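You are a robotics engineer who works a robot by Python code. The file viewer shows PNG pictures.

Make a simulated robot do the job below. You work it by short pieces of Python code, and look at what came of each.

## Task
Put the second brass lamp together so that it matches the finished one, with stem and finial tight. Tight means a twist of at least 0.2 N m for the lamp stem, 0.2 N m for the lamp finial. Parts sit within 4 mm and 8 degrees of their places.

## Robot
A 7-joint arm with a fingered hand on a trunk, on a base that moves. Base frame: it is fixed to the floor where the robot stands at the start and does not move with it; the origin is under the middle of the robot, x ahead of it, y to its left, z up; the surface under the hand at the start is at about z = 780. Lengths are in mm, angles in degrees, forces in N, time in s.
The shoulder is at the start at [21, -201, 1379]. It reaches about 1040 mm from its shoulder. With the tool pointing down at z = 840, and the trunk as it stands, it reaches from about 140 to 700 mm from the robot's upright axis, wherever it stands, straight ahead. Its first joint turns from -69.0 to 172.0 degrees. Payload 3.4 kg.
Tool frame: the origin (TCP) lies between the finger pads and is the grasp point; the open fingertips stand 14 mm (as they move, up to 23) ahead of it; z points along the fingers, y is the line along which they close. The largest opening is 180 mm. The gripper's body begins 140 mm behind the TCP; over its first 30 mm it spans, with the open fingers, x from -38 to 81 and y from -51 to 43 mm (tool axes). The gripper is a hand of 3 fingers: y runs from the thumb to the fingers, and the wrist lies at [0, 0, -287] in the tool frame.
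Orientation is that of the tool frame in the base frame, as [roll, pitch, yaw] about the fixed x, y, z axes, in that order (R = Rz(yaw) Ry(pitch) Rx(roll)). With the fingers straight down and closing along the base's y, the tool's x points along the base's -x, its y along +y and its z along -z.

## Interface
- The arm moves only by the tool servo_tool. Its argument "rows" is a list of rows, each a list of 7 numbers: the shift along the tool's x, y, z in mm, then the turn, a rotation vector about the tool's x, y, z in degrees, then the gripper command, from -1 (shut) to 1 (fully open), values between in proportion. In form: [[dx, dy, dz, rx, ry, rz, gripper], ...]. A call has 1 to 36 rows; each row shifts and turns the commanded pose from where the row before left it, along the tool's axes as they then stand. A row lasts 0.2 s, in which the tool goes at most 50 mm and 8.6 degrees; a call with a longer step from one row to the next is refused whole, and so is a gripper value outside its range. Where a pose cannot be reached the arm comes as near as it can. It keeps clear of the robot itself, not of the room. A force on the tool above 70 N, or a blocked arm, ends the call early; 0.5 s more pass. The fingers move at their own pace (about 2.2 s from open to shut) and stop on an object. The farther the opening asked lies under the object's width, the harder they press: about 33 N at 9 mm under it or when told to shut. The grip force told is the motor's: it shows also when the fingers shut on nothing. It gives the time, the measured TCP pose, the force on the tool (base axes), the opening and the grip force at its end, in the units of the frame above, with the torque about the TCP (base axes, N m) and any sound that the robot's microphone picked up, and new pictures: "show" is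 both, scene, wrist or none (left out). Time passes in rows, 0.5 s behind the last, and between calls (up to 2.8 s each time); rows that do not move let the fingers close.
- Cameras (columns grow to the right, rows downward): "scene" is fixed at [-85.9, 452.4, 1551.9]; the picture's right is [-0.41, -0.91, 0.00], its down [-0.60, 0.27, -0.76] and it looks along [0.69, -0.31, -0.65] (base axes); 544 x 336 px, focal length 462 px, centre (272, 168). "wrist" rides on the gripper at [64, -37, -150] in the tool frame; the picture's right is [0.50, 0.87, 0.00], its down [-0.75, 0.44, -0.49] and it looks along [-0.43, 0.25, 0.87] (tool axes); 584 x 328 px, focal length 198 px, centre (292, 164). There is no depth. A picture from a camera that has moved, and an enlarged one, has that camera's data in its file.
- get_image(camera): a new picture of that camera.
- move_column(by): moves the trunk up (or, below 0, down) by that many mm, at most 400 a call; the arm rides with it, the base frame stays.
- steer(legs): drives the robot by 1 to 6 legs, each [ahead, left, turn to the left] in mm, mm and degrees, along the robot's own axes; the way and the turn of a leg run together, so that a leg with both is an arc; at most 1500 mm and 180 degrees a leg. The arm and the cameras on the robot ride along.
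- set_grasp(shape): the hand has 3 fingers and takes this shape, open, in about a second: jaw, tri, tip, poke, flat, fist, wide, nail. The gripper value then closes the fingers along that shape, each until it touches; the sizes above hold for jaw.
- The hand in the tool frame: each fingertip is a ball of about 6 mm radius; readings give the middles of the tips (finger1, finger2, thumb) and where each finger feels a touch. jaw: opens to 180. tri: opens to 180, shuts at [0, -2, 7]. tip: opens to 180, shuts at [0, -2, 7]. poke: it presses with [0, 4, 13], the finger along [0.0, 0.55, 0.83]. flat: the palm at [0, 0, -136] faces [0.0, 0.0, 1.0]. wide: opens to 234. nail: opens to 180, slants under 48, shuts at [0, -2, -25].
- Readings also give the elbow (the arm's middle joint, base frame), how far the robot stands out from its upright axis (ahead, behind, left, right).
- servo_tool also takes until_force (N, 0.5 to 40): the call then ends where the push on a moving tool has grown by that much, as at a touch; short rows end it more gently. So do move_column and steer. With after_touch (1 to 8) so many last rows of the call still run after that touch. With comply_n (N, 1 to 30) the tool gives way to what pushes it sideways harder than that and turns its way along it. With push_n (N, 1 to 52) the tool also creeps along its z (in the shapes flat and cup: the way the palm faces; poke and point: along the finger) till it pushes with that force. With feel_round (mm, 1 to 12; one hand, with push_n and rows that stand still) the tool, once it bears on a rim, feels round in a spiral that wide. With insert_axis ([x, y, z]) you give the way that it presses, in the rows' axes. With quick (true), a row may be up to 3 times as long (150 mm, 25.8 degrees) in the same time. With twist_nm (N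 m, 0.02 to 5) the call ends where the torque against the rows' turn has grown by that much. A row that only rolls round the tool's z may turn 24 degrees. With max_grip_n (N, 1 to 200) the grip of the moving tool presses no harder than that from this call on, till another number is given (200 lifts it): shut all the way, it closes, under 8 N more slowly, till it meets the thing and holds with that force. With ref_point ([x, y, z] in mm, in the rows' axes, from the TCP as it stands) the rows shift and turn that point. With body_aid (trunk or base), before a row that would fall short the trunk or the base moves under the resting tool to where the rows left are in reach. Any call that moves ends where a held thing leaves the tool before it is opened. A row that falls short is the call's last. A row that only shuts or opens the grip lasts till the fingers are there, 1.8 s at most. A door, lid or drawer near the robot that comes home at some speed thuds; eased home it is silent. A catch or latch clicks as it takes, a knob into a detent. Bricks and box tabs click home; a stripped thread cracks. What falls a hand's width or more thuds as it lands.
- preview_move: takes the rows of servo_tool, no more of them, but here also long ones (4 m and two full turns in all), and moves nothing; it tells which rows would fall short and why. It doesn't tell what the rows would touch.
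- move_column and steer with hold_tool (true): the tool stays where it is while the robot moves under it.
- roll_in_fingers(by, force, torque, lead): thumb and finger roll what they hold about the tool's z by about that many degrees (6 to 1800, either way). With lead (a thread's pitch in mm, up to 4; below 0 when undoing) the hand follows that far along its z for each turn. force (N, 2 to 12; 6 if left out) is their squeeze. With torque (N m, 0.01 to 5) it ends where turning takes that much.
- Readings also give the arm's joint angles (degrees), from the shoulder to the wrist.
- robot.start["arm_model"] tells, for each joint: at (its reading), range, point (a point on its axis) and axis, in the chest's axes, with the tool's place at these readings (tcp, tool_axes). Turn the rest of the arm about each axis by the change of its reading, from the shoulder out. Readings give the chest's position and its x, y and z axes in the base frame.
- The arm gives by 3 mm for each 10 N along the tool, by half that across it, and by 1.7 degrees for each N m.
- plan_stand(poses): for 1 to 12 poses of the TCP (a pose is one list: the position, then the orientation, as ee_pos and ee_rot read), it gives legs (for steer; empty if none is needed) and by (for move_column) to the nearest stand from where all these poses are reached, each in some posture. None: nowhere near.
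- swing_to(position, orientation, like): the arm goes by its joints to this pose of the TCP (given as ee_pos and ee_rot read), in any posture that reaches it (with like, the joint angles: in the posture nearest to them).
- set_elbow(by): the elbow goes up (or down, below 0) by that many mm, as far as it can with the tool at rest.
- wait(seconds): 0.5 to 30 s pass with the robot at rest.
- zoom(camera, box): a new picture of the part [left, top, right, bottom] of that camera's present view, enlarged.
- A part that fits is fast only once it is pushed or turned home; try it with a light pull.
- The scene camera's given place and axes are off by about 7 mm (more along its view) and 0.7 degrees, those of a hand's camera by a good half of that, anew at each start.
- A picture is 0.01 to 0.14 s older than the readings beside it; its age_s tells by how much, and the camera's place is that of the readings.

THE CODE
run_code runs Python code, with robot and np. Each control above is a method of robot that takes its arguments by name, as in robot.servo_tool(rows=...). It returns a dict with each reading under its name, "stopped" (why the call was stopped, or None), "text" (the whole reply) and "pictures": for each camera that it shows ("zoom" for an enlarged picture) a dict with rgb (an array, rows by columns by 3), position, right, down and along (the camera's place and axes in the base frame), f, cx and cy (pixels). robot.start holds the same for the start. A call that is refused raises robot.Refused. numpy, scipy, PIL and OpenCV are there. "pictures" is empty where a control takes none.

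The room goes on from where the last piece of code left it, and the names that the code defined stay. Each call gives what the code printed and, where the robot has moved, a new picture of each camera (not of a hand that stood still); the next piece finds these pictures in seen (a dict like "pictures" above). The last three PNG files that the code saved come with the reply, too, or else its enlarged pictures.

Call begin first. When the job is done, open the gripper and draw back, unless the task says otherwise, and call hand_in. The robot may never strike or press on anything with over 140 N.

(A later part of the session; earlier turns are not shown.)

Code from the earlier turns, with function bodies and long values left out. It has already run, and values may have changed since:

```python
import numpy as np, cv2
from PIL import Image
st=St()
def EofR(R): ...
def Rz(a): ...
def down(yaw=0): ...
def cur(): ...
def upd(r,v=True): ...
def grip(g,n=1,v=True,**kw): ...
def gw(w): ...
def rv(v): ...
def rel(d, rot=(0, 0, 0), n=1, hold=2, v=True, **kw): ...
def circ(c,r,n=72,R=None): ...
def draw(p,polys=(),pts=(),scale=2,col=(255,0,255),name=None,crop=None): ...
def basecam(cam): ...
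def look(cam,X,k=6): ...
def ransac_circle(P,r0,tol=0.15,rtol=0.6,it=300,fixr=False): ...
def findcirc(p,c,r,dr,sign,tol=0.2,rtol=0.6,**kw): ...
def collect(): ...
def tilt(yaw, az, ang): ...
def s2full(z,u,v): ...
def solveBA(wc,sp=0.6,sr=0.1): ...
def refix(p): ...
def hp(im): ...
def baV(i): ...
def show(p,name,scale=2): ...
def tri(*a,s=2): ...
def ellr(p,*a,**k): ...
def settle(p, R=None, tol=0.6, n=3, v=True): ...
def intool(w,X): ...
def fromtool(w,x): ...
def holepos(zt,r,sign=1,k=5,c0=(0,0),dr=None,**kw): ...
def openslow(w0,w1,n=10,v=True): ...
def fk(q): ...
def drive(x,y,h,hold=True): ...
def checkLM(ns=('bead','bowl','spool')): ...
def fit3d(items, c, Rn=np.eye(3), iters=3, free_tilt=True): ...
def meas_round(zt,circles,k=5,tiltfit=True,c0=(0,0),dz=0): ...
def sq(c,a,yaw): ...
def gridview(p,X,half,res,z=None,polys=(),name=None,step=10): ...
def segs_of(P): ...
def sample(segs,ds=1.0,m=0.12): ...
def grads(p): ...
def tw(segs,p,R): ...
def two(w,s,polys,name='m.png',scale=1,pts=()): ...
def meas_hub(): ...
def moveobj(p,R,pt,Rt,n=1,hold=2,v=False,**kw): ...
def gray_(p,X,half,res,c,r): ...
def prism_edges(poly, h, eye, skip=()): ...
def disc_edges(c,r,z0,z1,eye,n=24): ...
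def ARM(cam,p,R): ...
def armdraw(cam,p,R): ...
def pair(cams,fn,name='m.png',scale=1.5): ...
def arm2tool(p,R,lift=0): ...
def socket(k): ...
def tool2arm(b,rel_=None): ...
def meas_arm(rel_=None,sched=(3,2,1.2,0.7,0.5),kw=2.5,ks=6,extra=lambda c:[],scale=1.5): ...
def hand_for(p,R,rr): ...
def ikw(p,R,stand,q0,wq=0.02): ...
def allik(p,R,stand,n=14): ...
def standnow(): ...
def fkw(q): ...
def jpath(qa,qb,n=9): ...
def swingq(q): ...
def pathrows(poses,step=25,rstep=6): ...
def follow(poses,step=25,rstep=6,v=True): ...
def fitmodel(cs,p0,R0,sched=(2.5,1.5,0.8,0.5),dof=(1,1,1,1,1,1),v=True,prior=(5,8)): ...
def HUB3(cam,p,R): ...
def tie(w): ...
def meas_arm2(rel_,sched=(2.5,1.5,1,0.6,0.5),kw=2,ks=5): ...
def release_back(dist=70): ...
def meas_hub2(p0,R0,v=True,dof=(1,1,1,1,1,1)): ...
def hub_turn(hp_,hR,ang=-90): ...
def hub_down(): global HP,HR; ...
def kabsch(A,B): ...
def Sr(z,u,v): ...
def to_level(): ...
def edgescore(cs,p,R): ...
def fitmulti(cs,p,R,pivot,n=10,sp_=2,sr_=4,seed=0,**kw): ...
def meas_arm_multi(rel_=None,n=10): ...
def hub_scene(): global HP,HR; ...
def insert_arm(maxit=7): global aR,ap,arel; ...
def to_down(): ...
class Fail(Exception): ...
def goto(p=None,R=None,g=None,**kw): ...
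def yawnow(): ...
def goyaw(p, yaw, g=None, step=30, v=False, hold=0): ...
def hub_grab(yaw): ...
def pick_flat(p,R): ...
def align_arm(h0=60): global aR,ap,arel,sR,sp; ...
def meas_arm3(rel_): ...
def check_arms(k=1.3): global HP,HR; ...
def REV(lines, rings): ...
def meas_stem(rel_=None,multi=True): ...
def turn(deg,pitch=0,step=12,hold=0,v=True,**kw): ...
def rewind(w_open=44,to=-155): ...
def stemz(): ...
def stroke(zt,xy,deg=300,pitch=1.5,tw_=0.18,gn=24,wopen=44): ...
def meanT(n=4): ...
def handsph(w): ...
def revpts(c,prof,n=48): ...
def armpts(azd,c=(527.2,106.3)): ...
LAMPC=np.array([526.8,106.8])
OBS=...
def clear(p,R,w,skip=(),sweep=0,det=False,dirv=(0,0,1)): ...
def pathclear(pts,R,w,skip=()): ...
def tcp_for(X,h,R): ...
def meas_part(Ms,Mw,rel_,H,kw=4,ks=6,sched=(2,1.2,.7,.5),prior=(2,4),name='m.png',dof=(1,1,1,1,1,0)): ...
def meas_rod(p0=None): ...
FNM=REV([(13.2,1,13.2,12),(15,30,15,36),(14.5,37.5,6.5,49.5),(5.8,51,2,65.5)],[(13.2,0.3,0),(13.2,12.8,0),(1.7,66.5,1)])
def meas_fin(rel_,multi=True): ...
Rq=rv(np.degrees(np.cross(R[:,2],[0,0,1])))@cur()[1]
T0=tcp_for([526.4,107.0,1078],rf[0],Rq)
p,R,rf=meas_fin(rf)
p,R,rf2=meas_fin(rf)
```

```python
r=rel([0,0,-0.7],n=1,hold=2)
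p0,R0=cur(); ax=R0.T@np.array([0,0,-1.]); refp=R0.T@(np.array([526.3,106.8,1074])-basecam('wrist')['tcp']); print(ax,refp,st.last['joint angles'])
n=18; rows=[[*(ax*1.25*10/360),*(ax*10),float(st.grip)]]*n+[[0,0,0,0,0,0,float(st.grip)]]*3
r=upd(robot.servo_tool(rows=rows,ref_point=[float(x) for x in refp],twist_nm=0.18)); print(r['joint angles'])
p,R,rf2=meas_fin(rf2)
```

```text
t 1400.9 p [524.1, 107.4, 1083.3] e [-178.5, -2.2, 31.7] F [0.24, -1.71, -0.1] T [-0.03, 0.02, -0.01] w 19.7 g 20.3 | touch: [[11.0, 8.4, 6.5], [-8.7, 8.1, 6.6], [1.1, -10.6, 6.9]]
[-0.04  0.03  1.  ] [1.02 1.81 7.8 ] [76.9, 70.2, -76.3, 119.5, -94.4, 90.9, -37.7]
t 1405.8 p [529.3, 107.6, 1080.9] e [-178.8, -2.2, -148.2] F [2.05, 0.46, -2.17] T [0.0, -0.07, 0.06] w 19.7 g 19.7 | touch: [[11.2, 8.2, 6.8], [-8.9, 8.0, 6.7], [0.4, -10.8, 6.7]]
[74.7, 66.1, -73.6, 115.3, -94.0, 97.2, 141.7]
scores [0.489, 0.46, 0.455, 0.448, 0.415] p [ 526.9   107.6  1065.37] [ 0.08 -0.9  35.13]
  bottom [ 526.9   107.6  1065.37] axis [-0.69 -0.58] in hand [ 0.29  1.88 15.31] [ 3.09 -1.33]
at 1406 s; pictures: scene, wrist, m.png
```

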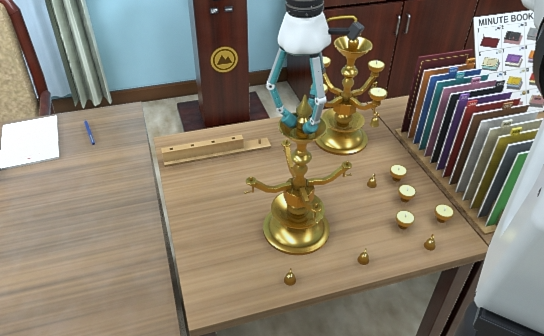

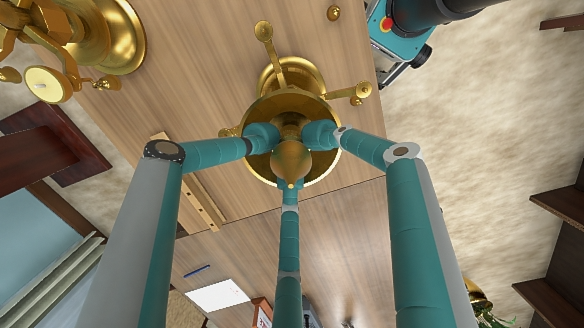

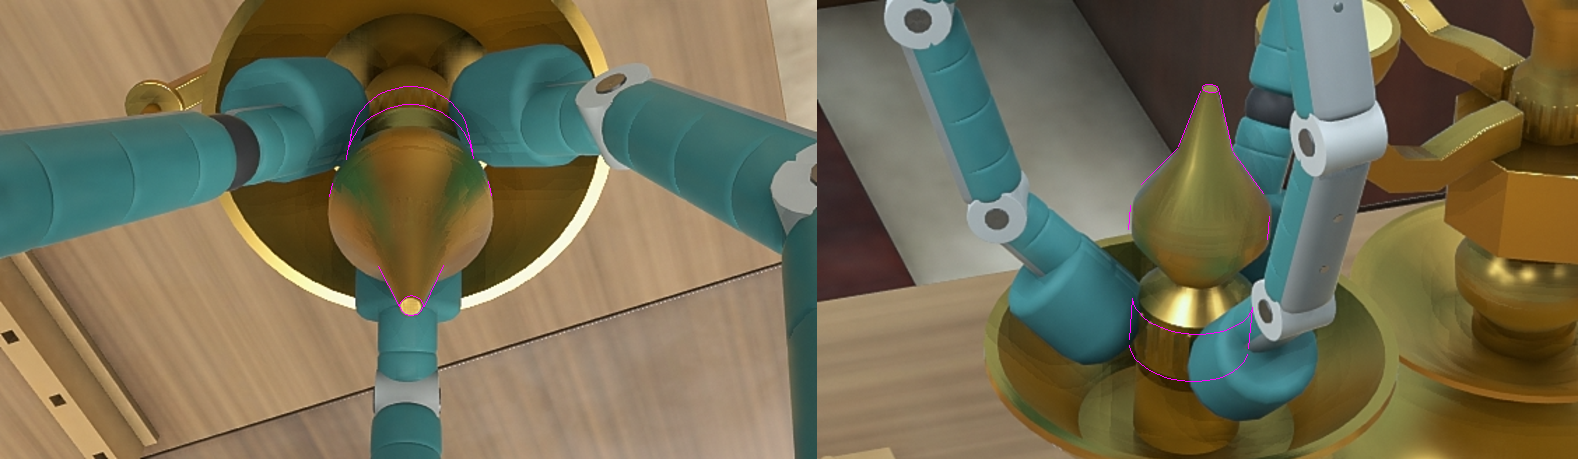

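```python
openslow(16,38,5,v=False)
goto([526.5,107,1079.5],down(yawnow()),step=3,rstep=2,hold=1,v=False)
zb=1065.3
for k in range(2):
    j7=st.last['joint angles'][6]; turn(-155-j7,step=20,hold=1,v=False)
    r=stroke(zb+14,(526.5,107),deg=300,pitch=1.25,tw_=0.18,gn=22)
    if r['stopped']: break
    zb-=1.25*300/360
    openslow(16,38,4,v=False)
p,R,rf2=meas_fin((np.array([0,0.5,13.5]),rf[1]@np.eye(3)))
```

```text
t 1424.5 p [527.7, 106.7, 1077.7] e [179.7, 0.0, -150.9] F [-0.56, -1.11, 0.15] T [0.0, -0.01, 0.06] w 21.7 g 15.5 | touch: [[10.3, 7.9, 6.9], [-10.4, 6.8, 6.9], [-0.7, -12.4, 6.0]]
    j7 144.2 yaw 29.1
t 1441.9 p [526.4, 108.6, 1075.6] e [179.8, -0.1, -151.6] F [-2.79, 1.63, -0.34] T [-0.02, 0.0, 0.03] w 22.0 g 22.0 | touch: [[11.4, 4.9, 6.2], [-10.3, 4.8, 6.3], [-0.1, -13.0, 7.0]]
    j7 144.9 yaw 28.4
scores [0.601, 0.581, 0.575, 0.574, 0.573] p [ 526.99  107.13 1064.9 ] [ 0.23 -1.01 30.94]
  bottom [ 526.99  107.13 1064.9 ] axis [-0.74 -0.72] in hand [ 0.55  0.23 13.27] [ 1.1  -0.28]
at 1444 s; pictures: scene, wrist, m.png
```

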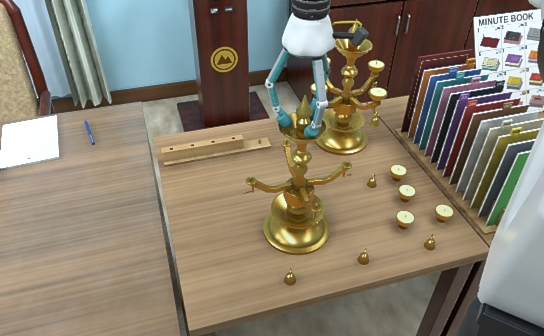

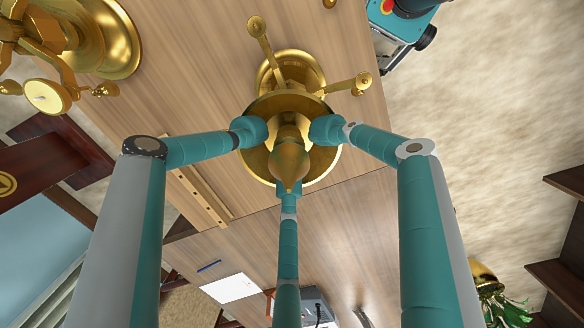

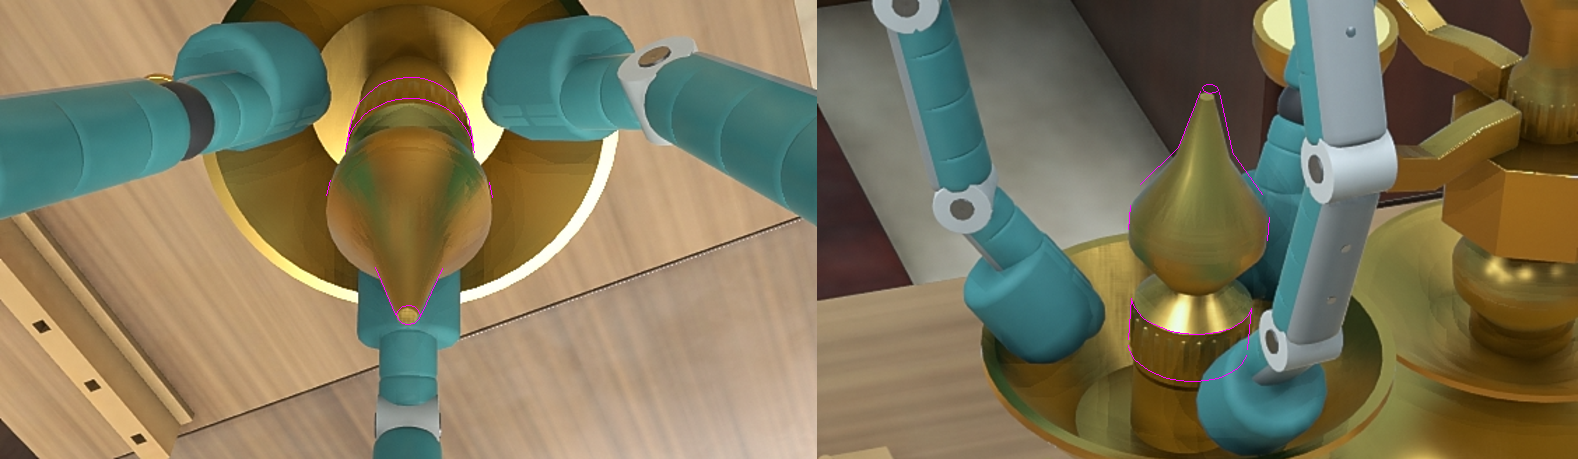

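```python
def fintip(z0):
    s=look('scene',[526.4,107,z0],14); M=REV([(5.8,-15.5,2,-1)],[(1.7,0,1)]); best=[]
    for dz in (-2,-1,0,1,2):
        p,R=fitmodel([(s,M)],[526.4,107,z0+dz],np.eye(3),dof=(0,1,1,0,0,0),sched=(1,.6,.4),v=False); best.append((edgescore([(s,M)],p,R),p))
    p=max(best,key=lambda x:x[0])[1]; draw(s,tw(M(s,p,R),p,R),scale=1,name='t.png'); return p
print(fintip(1130))
for k in range(3):
    j7=st.last['joint angles'][6]; turn(-155-j7,step=20,hold=1,v=False)
    r=stroke(zb+14.3,(526.5,107),deg=300,pitch=1.25,tw_=0.18,gn=24)
    print(fintip(zb+65.5))
    if r['stopped']: break
    zb-=1.25*300/360
    openslow(16,38,4,v=False)
```

```text
[ 526.4   106.89 1129.46]
t 1457.1 p [528.4, 106.8, 1076.1] e [-180.0, -0.2, -152.2] F [2.49, -0.74, -0.08] T [0.01, -0.02, 0.02] w 23.0 g 24.2 | touch: [[11.5, 8.1, 5.6], [-9.8, 6.9, 6.1], [0.6, -10.9, 5.8]]
    j7 145.2 yaw 27.8
[ 526.4   106.97 1128.48]
t 1472.6 p [525.3, 108.5, 1074.2] e [180.0, -0.1, -152.1] F [-2.36, 2.03, 0.04] T [0.0, 0.06, 0.08] w 25.0 g 23.9 | touch: [[10.1, 5.3, 5.1], [-10.2, 5.7, 6.5], [0.2, -13.8, 6.0]]
    j7 145.4 yaw 27.9
[ 526.4   106.96 1127.48]
t 1486.2 p [525.1, 108.2, 1076.3] e [179.7, 0.5, -1.6] F [-1.1, -1.1, -0.5] T [-0.02, -0.02, 0.15] w 22.6 g 23.8 | touch: [[12.0, 7.4, 7.8], [-9.1, 7.8, 5.9], [1.0, -12.6, 6.4]] stopped in row 16: the torque grew by the amount asked; the commanded pose is now the measured one
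    j7 -4.8 yaw 178.4
[ 526.4   107.03 1126.6 ]
at 1486 s; pictures: scene, wrist, t.png
```

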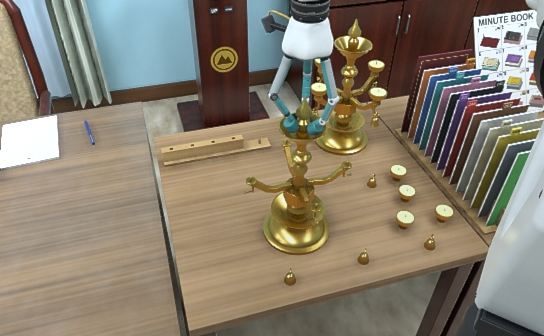

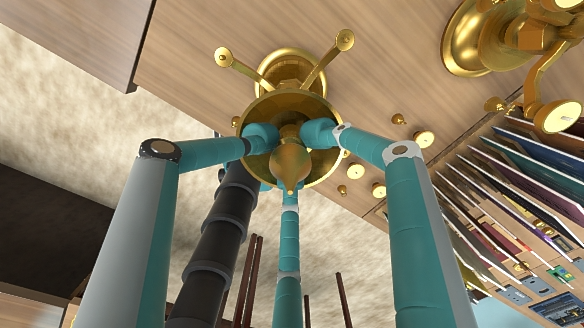

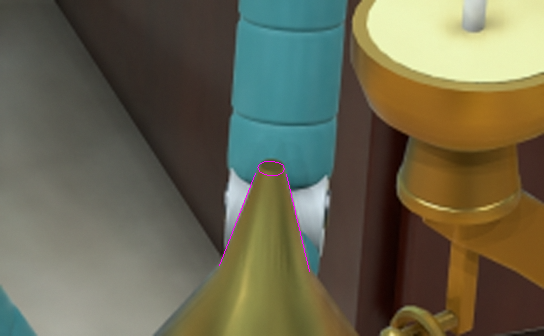

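```python
r=grip(-1,4,max_grip_n=200)
for k in range(16):
    turn(4,pitch=0,step=2,hold=1,v=False); T=meanT(3); print(k,round(yawnow(),1),round(T,3),st.last['contact_force'],st.last['grasp_force'],st.last.get('sound'))
    if T>0.355: break
print(st.last['text'])
```

```text
t 1487.7 p [525.1, 108.5, 1076.0] e [179.7, 0.4, -1.2] F [-1.89, 0.03, 0.07] T [-0.06, -0.04, 0.15] w 22.7 g 33.0 | touch: [[11.9, 6.7, 7.3], [-8.4, 6.5, 5.8], [0.0, -11.0, 4.9]]
0 175.2 0.24 [2.9, 0.9, 0.9] 32.9 None
1 171.1 0.203 [1.7, 1.0, -0.2] 33.2 None
2 167.2 0.24 [2.2, 0.7, 1.4] 32.9 None
3 163.2 0.253 [2.7, 1.5, 1.0] 32.3 None
4 159.0 0.28 [1.3, 2.5, -0.5] 32.3 None
5 155.2 0.283 [1.5, 2.1, -0.7] 32.7 None
6 151.2 0.277 [-0.6, 2.7, -0.5] 33.0 None
7 147.3 0.31 [0.7, 3.1, -0.2] 33.2 None
8 143.3 0.317 [2.0, 2.8, 0.7] 33.1 None
9 139.4 0.35 [1.8, 2.9, 0.6] 33.0 None
10 135.3 0.333 [0.5, 2.7, -0.4] 32.6 None
11 131.4 0.337 [1.8, 2.3, -0.1] 33.0 None
12 127.4 0.38 [2.7, 3.4, 0.7] 32.8 None
time_s: 1544.9
ee_pos: [526.0, 108.4, 1074.7]
ee_rot: [179.6, 0.0, -52.6]
contact_force: [2.7, 3.4, 0.7]
mean force: [2.66, 3.94, 0.19]
ft_torque: [0.01, -0.04, 0.37]
width: 23.8
grasp_force: 32.8
shape: jaw
fingertips: [[15.3, 8.1, 5.8], [-10.8, 8.7, 5.4], [-0.2, -15.3, 5.1]]
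touch: [[11.8, 6.9, 6.2], [-7.8, 5.5, 5.8], [1.0, -12.4, 5.6]]
joint angles: [73.1, 67.7, -72.9, 117.2, -95.1, 94.4, 46.4]
elbow: [515.7, -244.9, 1341.8]
joints allow a turn about the tool's z of: [120.0, -210.0]
trunk travel left (down, up): [-489.0, 53.0]
robot x, y, heading: [44.9, 92.0, 35.5]
stands out: [503.0, 287.0, 269.0, 629.0]
chest position: [52.0, 89.1, 1381.4]
chest axes: [[0.815, 0.5794, -0.0046], [-0.5794, 0.815, 0.0046], [0.0064, -0.0011, 1.0]]
at 1545 s; pictures: scene, wrist
```

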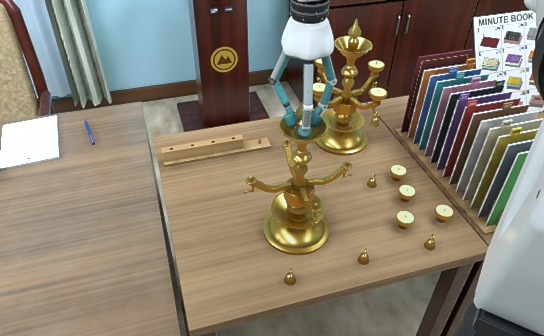

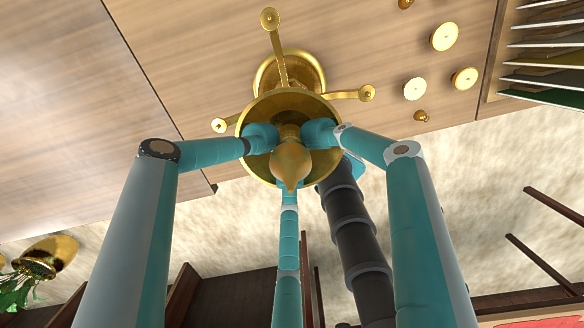

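```python
openslow(18,44,8)
goto([526.4,107,1080],down(yawnow()),step=2,v=False); goto([526.4,107,1160],down(yawnow()),step=10,v=False)
OBS['top']=revpts(LAMPC,[(10,981),(21,991),(8,1001),(12,1003),(9,1020),(21,1041),(46,1064),(46,1066),(13,1066),(15,1097),(2,1128)]); del OBS['finial']
goto([590,10,1190],down(127),step=20,hold=2)
L2=np.array([526.4,107,0]); RF0=np.array([777.3,-157.4,0])
prof=[(20.8,991.4),(4.5,1001.4),(45.7,1065.7),(13.2,1061.3),(13.2,1074.1),(1.7,1127.6)]
ims=[]
for cam,k in (('scene',3.3),('wrist',2)):
    row=[]
    for L in (L2,RF0):
        c=look(cam,L+[0,0,1060],k); row.append(draw(c,[circ(L+[0,0,z],r) for r,z in prof],scale=1.4)[:458,:760])
    ims.append(np.hstack(row))
Image.fromarray(np.vstack(ims)).save('a.png')
```

```text
t 1547.8 p [525.5, 107.9, 1074.4] e [179.5, 0.1, -52.6] F [0.76, 0.8, 0.68] T [-0.05, -0.01, -0.03] w 43.9 g 0.0 | 
t 1553.1 p [590.1, 10.7, 1190.7] e [-179.9, 0.2, -53.2] F [0.26, -0.35, 0.05] T [-0.01, -0.01, -0.02] w 43.9 g 0.1 |
at 1553 s; pictures: scene, wrist, a.png
```

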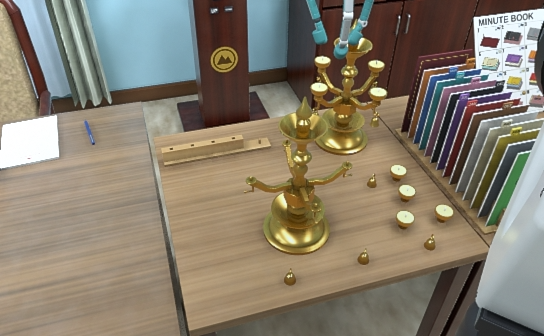

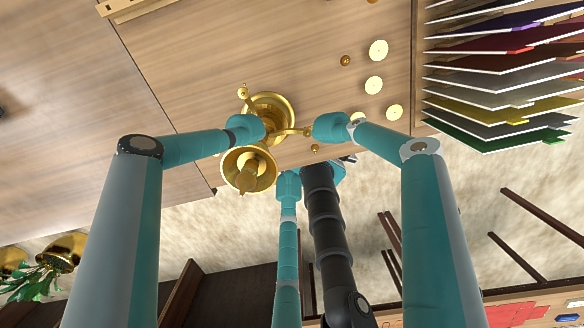

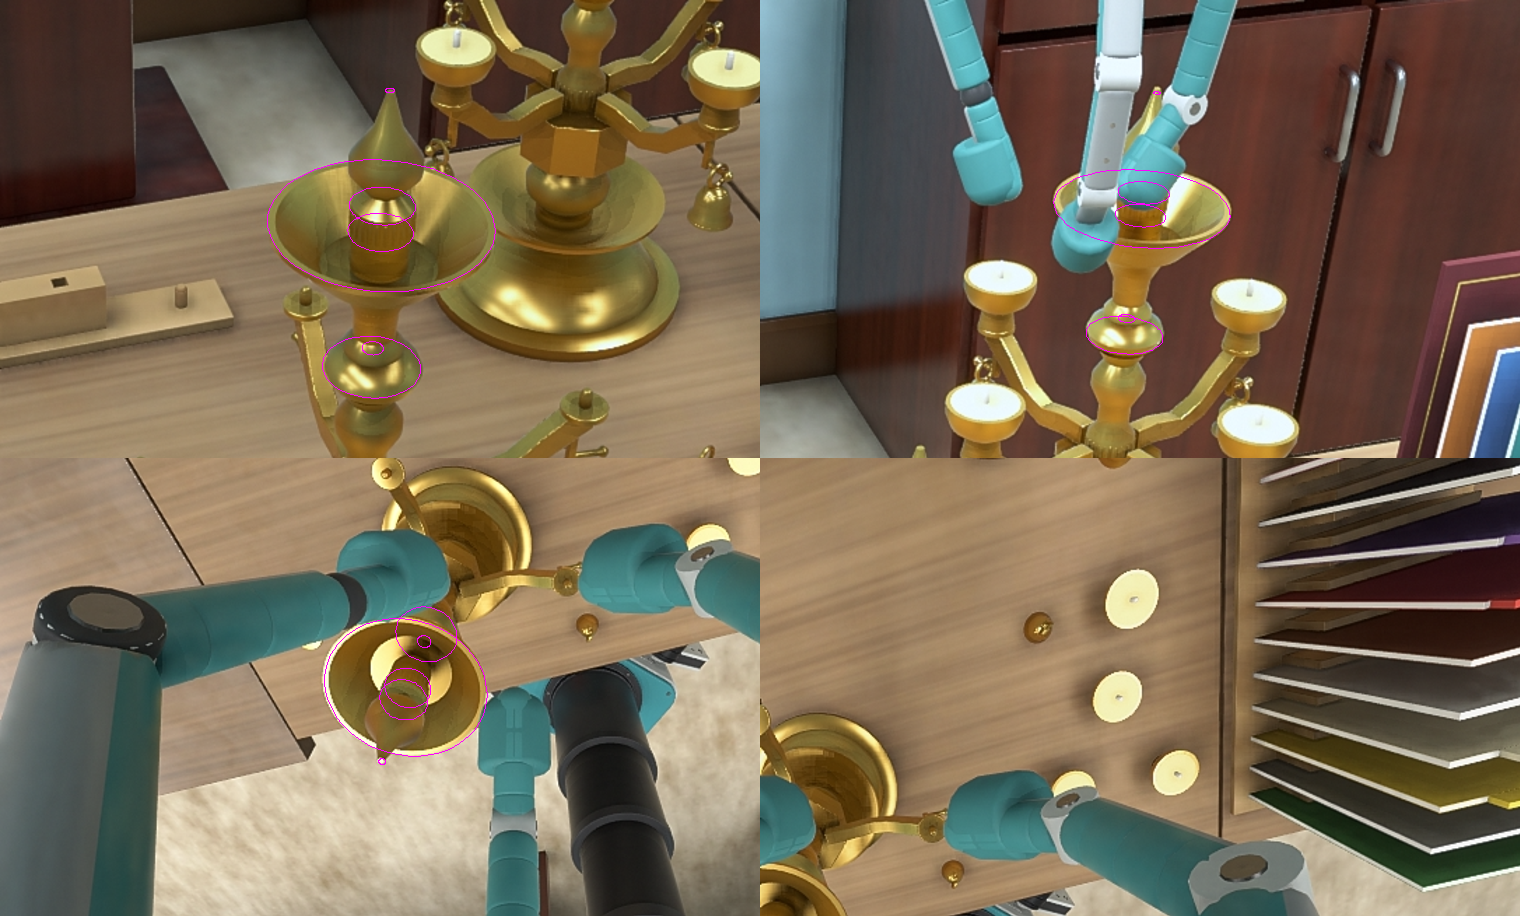

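```python
BELL=[np.array([409,180,780.5]),np.array([392,17,780.5]),np.array([365,-135,780.5]),np.array([582,-130,780.5])]
ims=[draw(look('scene',B+[0,0,20],12),[circ(B,12.4)],scale=1.4)[:, 180:580] for B in BELL]
Image.fromarray(np.hstack(ims)).save('a.png')
s=look('scene',[777.3,-157.4,920],4); show(s,'b.png',2.8)
```

```text
at 1553 s; pictures: a.png, b.png
```

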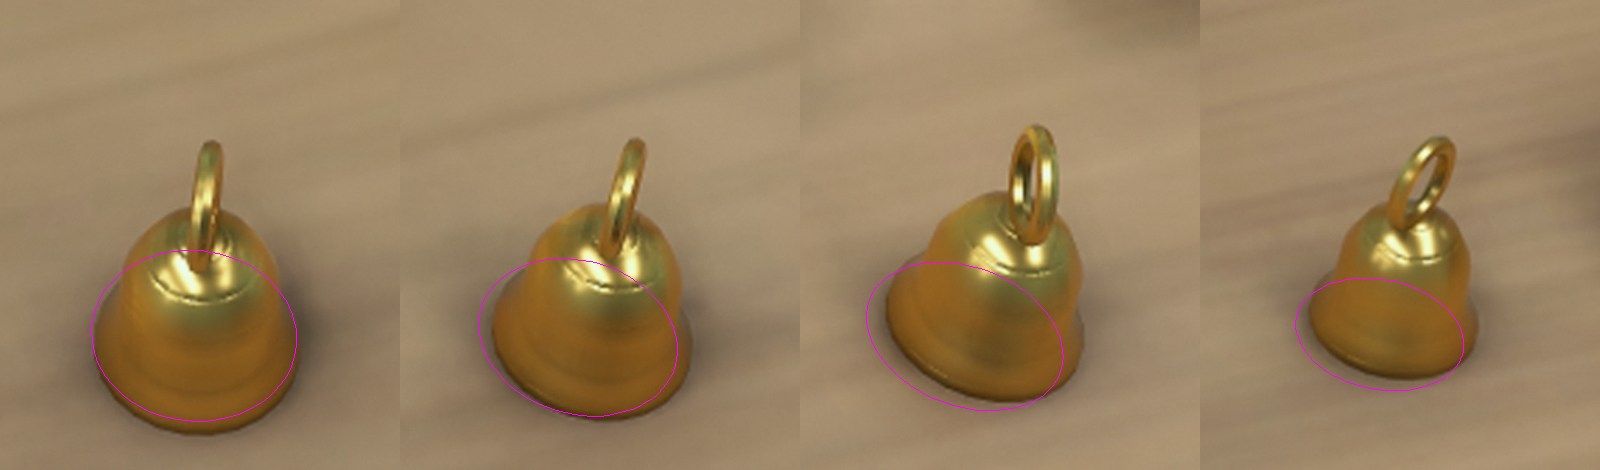

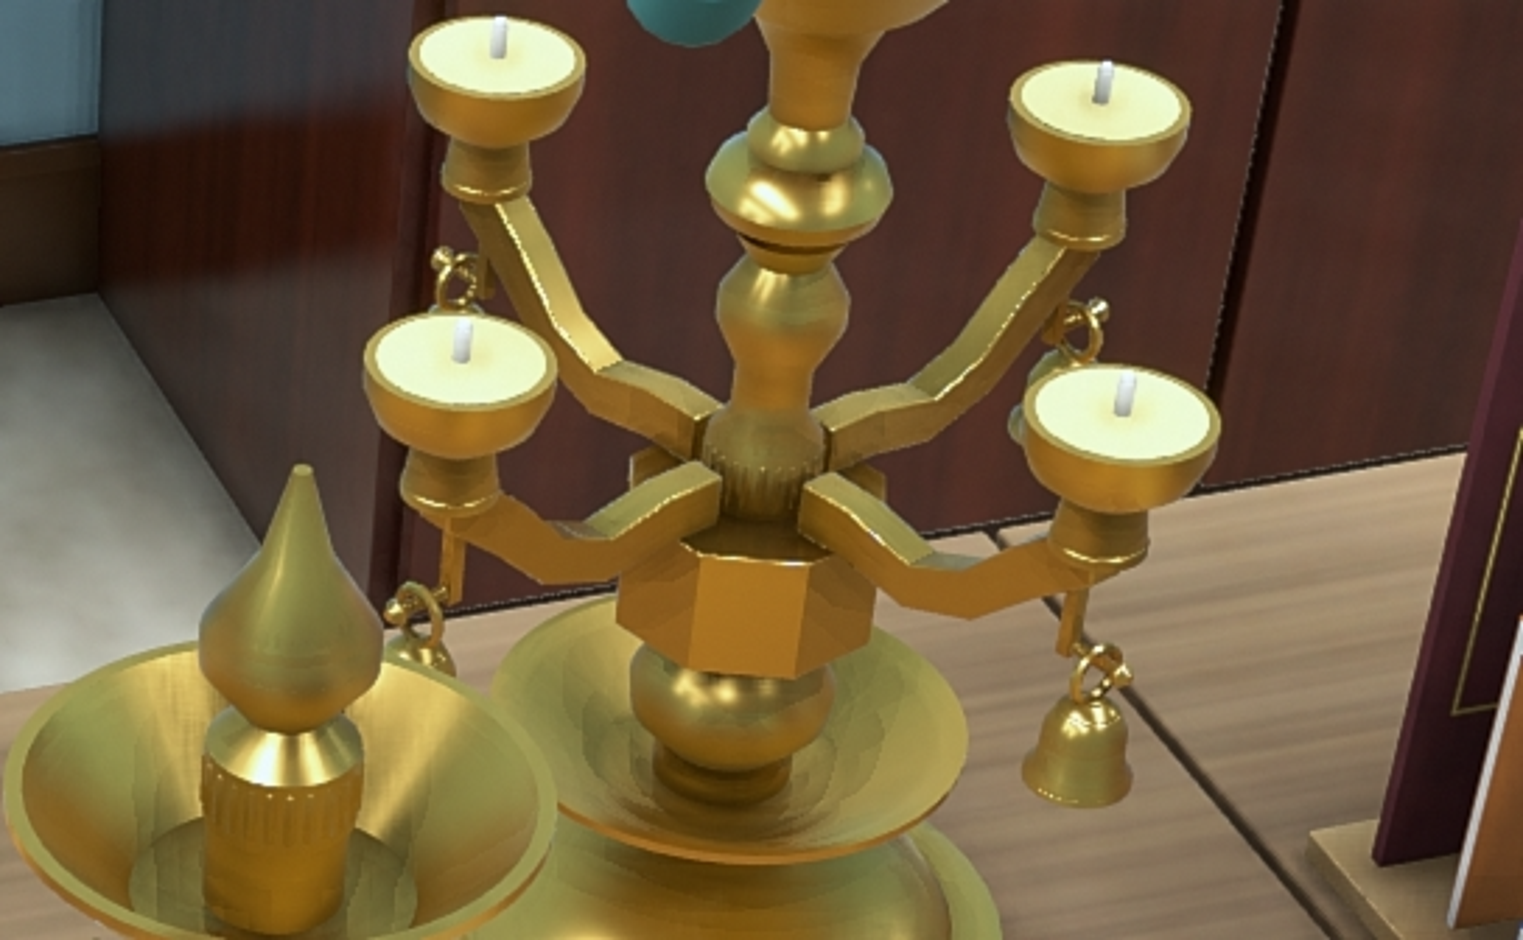

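```python
goto([430,-30,1190],down(150),step=25,v=False)
goyaw([385,5,1000],200,gw(60),step=25)
print(clear(np.array([392,17,850.]),down(200),60,det=True,sweep=150))
goto([392,17,850],down(200),step=20,hold=3)
B=BELL[1]; w=look('wrist',B+[0,0,20],8); s=look('scene',B+[0,0,20],12)
draw(w,[circ(B,12.4)],scale=2,name='a.png')
```

```text
{'top': (19.4, 4, 56)}
t 1559.7 p [394.3, 18.7, 849.3] e [-179.9, 0.0, 19.8] F [0.32, 0.05, -0.55] T [0.01, 0.01, -0.01] w 59.6 g 0.0 |
at 1560 s; pictures: scene, wrist, a.png
```

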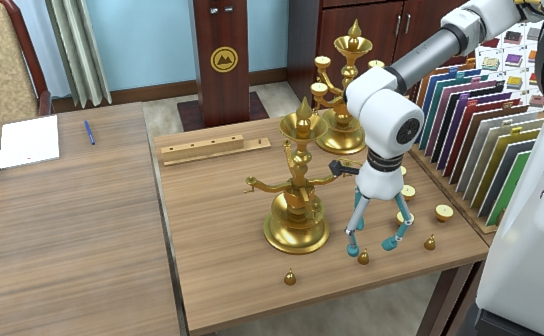

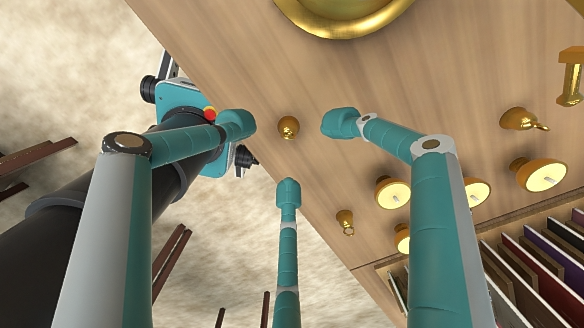

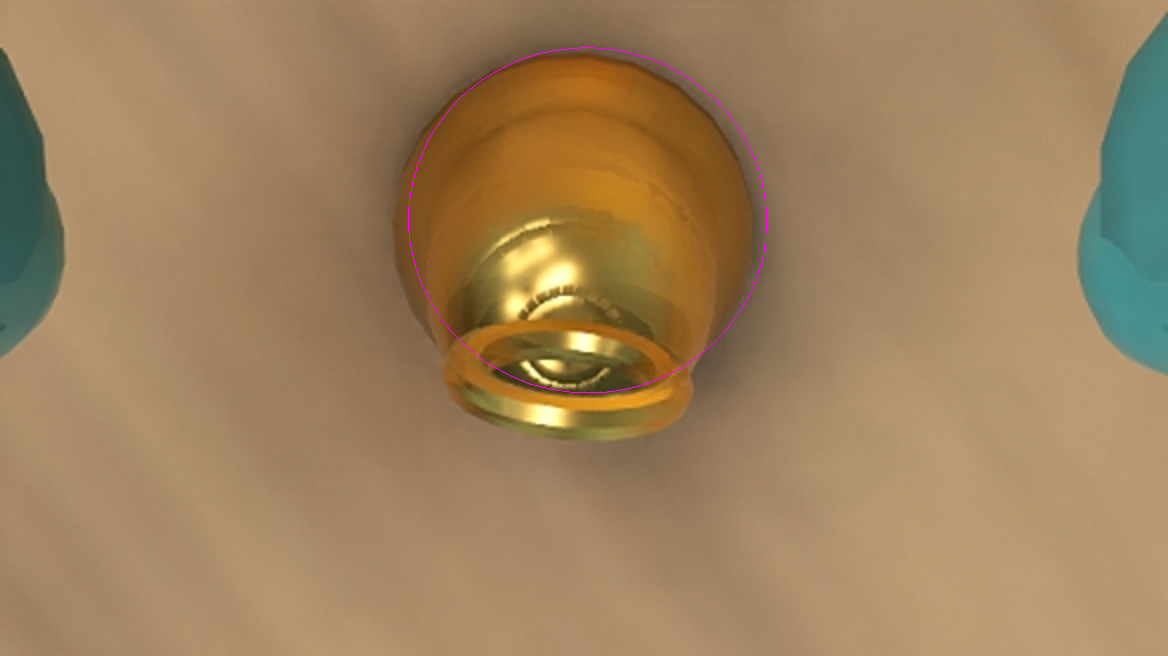

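```python
BP=dict(zc=31.0,R=6.25,t=1.3)
def ringsegs(cam,p,R,top_only=True):
    # torus outline; ring normal = local x
    eye=R.T@(cam['position']-p); out=[]; t=np.linspace(np.radians(-35),np.radians(215),36)
    C=np.stack([0*t,BP['R']*np.cos(t),BP['zc']+BP['R']*np.sin(t)],1); T=np.stack([0*t,-np.sin(t),np.cos(t)],1)
    v=C-eye; v/=np.linalg.norm(v,axis=1)[:,None]; n=np.cross(T,v); n/=np.linalg.norm(n,axis=1)[:,None]+1e-9
    for sg in (1,-1):
        P=C+sg*n*BP['t']
        for a,b,n0,n1 in zip(P[:-1],P[1:],n[:-1],n[1:]):
            if n0@n1>0.9: out.append((a,b))
    return out
BODY=REV([(12.3,1.8,10.3,6),(10.2,6.5,9.5,15.5),(9.4,16,7.2,20.5)],[(12.5,0.3,0)])
def BELLM(cam,p,R): return BODY(cam,p,R)+ringsegs(cam,p,R)
def RINGM(cam,p,R): return ringsegs(cam,p,R)
SK=REV([],[(12.5,0.3,0)])
BPOSE=[]
ims=[]
for i,(B,a0) in enumerate(zip(BELL,(60,48,50,30))):
    s=look('scene',B+[0,0,20],12); p,R=fitmodel([(s,SK)],B,np.eye(3),dof=(1,1,0,0,0,0),sched=(4,2.5,1.2,.6),v=False); print(i,p); BPOSE.append([p,Rz(a0)])
    row=[draw(s,tw(BELLM(s,p,Rz(a0)),p,Rz(a0)),scale=1.3)[:426,170:560]]
    if i>0:
        w=look('wrist',p+[0,0,20],9); row.append(draw(w,tw(BELLM(w,p,Rz(a0)),p,Rz(a0)),scale=1.3)[:426,190:580])
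    else: row.append(row[0]*0)
    ims.append(np.vstack(row))
Image.fromarray(np.hstack(ims)).save('a.png')
```

```text
0 [406.98 180.66 780.5 ]
1 [390.58  16.06 780.5 ]
2 [ 364.98 -137.87  780.5 ]
3 [ 582.  -130.   780.5]
at 1560 s; pictures: a.png
```

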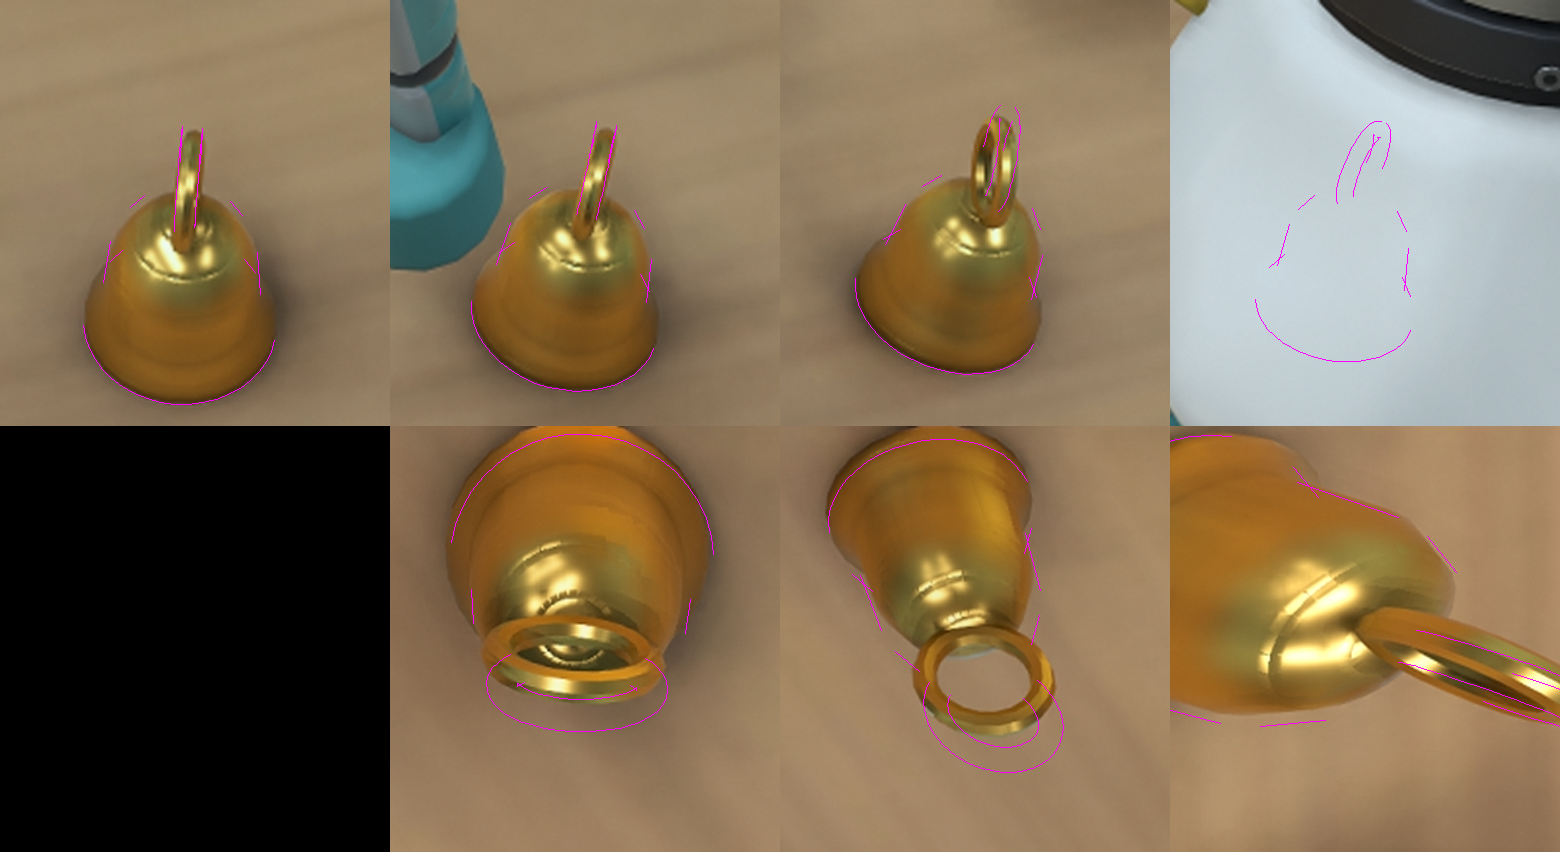

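```python
BODY=REV([(12.3,1.8,10.3,5.6),(10.1,6.2,9.3,14.3),(9.2,14.8,6.8,19)],[(12.5,0.3,0)])
w2=look('wrist',BPOSE[2][0]+[0,0,20],9); w1=look('wrist',BPOSE[1][0]+[0,0,20],8); s2=look('scene',BPOSE[2][0]+[0,0,20],12)
pw2,_=fitmodel([(w2,BODY)],BPOSE[2][0],np.eye(3),dof=(1,1,0,0,0,0),sched=(1.5,1,.6))
pw1,_=fitmodel([(w1,BODY)],BPOSE[1][0],np.eye(3),dof=(1,1,0,0,0,0),sched=(1.5,1,.6))
res=[]
for zc in np.arange(27.5,31,0.25):
  for Rr in (6.25,6.5,6.75):
    BP.update(zc=zc,R=Rr,t=1.25)
    sc=max((edgescore([(w2,RINGM)],pw2,Rz(a))+edgescore([(s2,RINGM)],BPOSE[2][0],Rz(a)),a) for a in range(52,72,3))
    res.append((round(sc[0],3),zc,Rr,sc[1]))
res.sort(reverse=True); print(res[:8]); _,zc,Rr,a2=res[0]; BP.update(zc=zc,R=Rr)
a1=max((edgescore([(w1,RINGM)],pw1,Rz(a)),a) for a in range(36,60,1)); print(a1)
ims=[draw(c,tw(BELLM(c,p,Rz(a)),p,Rz(a)),scale=1.5)[:490,200:680] for c,p,a in ((w2,pw2,a2),(s2,BPOSE[2][0],a2),(w1,pw1,a1[1]))]
Image.fromarray(np.hstack(ims)).save('a.png')
```

```text
fit p [ 365.88 -135.67  780.5 ] euler [0. 0. 0.] n [46] inl 0.89
fit p [390.93  17.25 780.5 ] euler [0. 0. 0.] n [36] inl 1.0
[(1.858, np.float64(27.75), 6.5, 61), (1.854, np.float64(28.0), 6.25, 58), (1.85, np.float64(27.5), 6.5, 58), (1.843, np.float64(27.75), 6.25, 58), (1.842, np.float64(28.0), 6.5, 58), (1.83, np.float64(28.25), 6.25, 61), (1.798, np.float64(27.5), 6.75, 58), (1.792, np.float64(27.5), 6.25, 58)]
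(0.7636480331420898, 44)
at 1560 s; pictures: a.png
```

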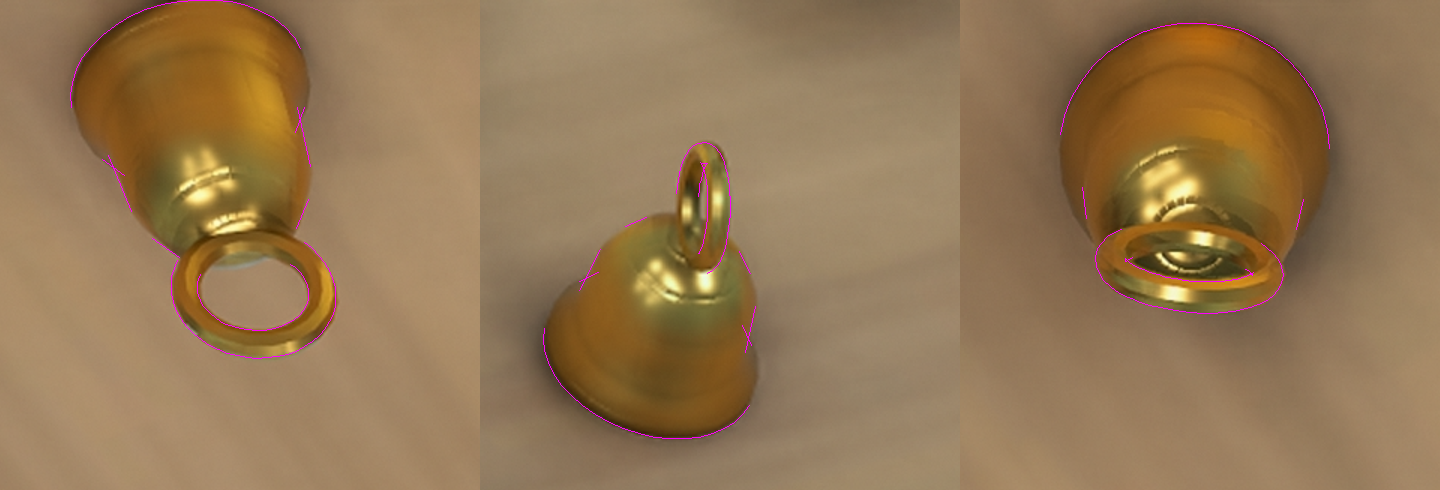

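```python
BP.update(zc=27.8,R=6.45,t=1.25)
BPOSE[1]=[np.array([390.7,16.6,780.5]),Rz(44)]; BPOSE[2][1]=Rz(60)
OBS['bell0']=revpts(BPOSE[0][0][:2],[(12.4,781),(9,802),(5,817)])
B=BPOSE[1][0]
print(clear(np.array([B[0],B[1],797.5]),down(74),36,skip=('bell1',),det=True,sweep=220))
goto([380,5,1000],down(200),step=25,v=False)
goyaw([365,-10,1000],74,gw(36),step=25)
goto([B[0],B[1],950],down(74),step=25,v=False)
goto([B[0],B[1],835],down(74),step=20,hold=3)
def meas_bell_table(i,useS=True):
    p,R=BPOSE[i]; w=look('wrist',p+[0,0,18],7); s=look('scene',p+[0,0,18],11)
    pw,_=fitmodel([(w,BODY)],p,np.eye(3),dof=(1,1,0,0,0,0),sched=(3,2,1,.6),v=False)
    a0=EofR(R)[2]; a=max((edgescore([(w,RINGM)],pw,Rz(a)),a) for a in np.arange(a0-16,a0+16,1.))[1]
    pw,Rw=fitmodel([(w,BELLM)],pw,Rz(a),dof=(1,1,0,0,0,1),sched=(.7,.5,.4),v=False); print('wrist',pw,EofR(Rw)[2])
    Image.fromarray(np.hstack([draw(w,tw(BELLM(w,pw,Rw),pw,Rw),scale=1.3),draw(s,tw(BELLM(s,p,Rw),p,Rw),scale=1.3)[:426]])).save('m.png')
    return pw,EofR(Rw)[2]
pw,a=meas_bell_table(1)
```

```text
{}
t 1564.1 p [377.7, 1.4, 999.5] e [179.8, 0.3, -8.6] F [0.0, -0.8, -0.4] T [-0.01, 0.0, 0.03] w 36.1 g 0.0 | out of reach, approached as far as the arm can: row 6 (row 6: joint 3, 4 at its end (1 is at the shoulder); short by 3.0 mm and 6.0 degrees)
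Traceback (most recent call last):
  File "code171", line 7, in <module>
    goyaw([365,-10,1000],74,gw(36),step=25)
    ~~~~~^^^^^^^^^^^^^^^^^^^^^^^^^^^^^^^^^^
  File "code88", line 15, in goyaw
    for i in range(1,n+1): r=goto(p0+(p-p0)*i/n,down(y0+d*i/n),g,step=step,v=v and i==n,hold=hold*(i==n))
                             ~~~~^^^^^^^^^^^^^^^^^^^^^^^^^^^^^^^^^^^^^^^^^^^^^^^^^^^^^^^^^^^^^^^^^^^^^^^^
  File "code88", line 7, in goto
    if 'out of reach' in r['text'] or (r['stopped'] and 'until_force' not in kw): brief(r); raise Fail('move fell short')
                                                                                            ^^^^^^^^^^^^^^^^^^^^^^^^^^^^^
Fail: move fell short
at 1564 s; pictures: scene, wrist
```

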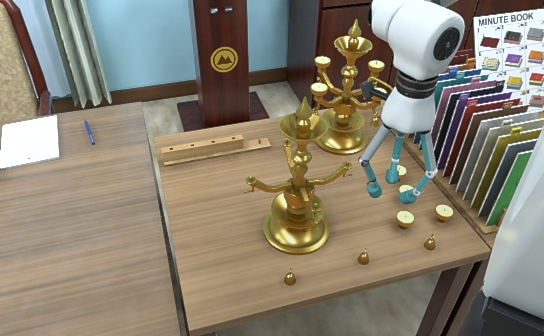

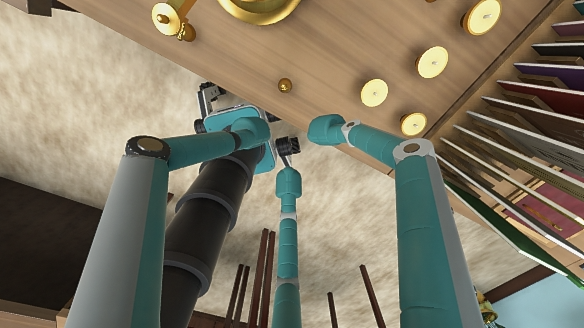

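```python
print(st.last['joint angles'],st.last['elbow'],st.last['chest position'])
print([ (y,clear(np.array([B[0],B[1],860.]),down(y),36)) for y in range(70,180,15)])
goto([B[0],B[1]-5,960],down(170),step=15,v=False)
goto([B[0],B[1],862],down(170),step=20,v=True)
goyaw([B[0],B[1],858],74,gw(36),step=25)
goto([B[0],B[1],835],down(74),step=10,hold=3); print(st.last['joint angles'])
def meas_bell_table(i,useS=True):
    p,R=BPOSE[i]; w=look('wrist',p+[0,0,18],7); s=look('scene',p+[0,0,18],11)
    pw,_=fitmodel([(w,BODY)],p,np.eye(3),dof=(1,1,0,0,0,0),sched=(3,2,1,.6),v=False)
    a0=EofR(R)[2]; a=max((edgescore([(w,RINGM)],pw,Rz(a)),a) for a in np.arange(a0-16,a0+16,1.))[1]
    pw,Rw=fitmodel([(w,BELLM)],pw,Rz(a),dof=(1,1,0,0,0,1),sched=(.7,.5,.4),v=False); print('wrist',pw,EofR(Rw)[2])
    Image.fromarray(np.hstack([draw(w,tw(BELLM(w,pw,Rw),pw,Rw),scale=1.3),draw(s,tw(BELLM(s,p,Rw),p,Rw),scale=1.3)[:426]])).save('m.png')
    return pw,EofR(Rw)[2]
pw,a=meas_bell_table(1)
```

```text
[86.7, 83.0, -111.8, 143.2, -110.6, 75.9, 16.9] [460.5, -325.9, 1384.3] [52.0, 86.1, 1403.0]
[(70, 30.8), (85, 30.6), (100, 30.6), (115, 30.6), (130, 30.6), (145, 30.8), (160, 30.8), (175, 30.8)]
t 1567.0 p [391.4, 16.6, 862.3] e [-180.0, 0.1, -10.0] F [0.1, -0.2, -0.3] T [-0.02, -0.01, 0.0] w 36.1 g 0.0 | 
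t 1572.1 p [391.5, 17.0, 836.5] e [179.9, 0.1, -105.7] F [0.22, -0.31, -0.14] T [0.02, 0.03, 0.05] w 36.1 g 0.1 | 
[60.3, 71.5, -104.7, 127.4, -126.8, 63.9, 117.3]
wrist [390.63  15.86 780.5 ] 44.80382351233541
at 1572 s; pictures: scene, wrist, m.png
```

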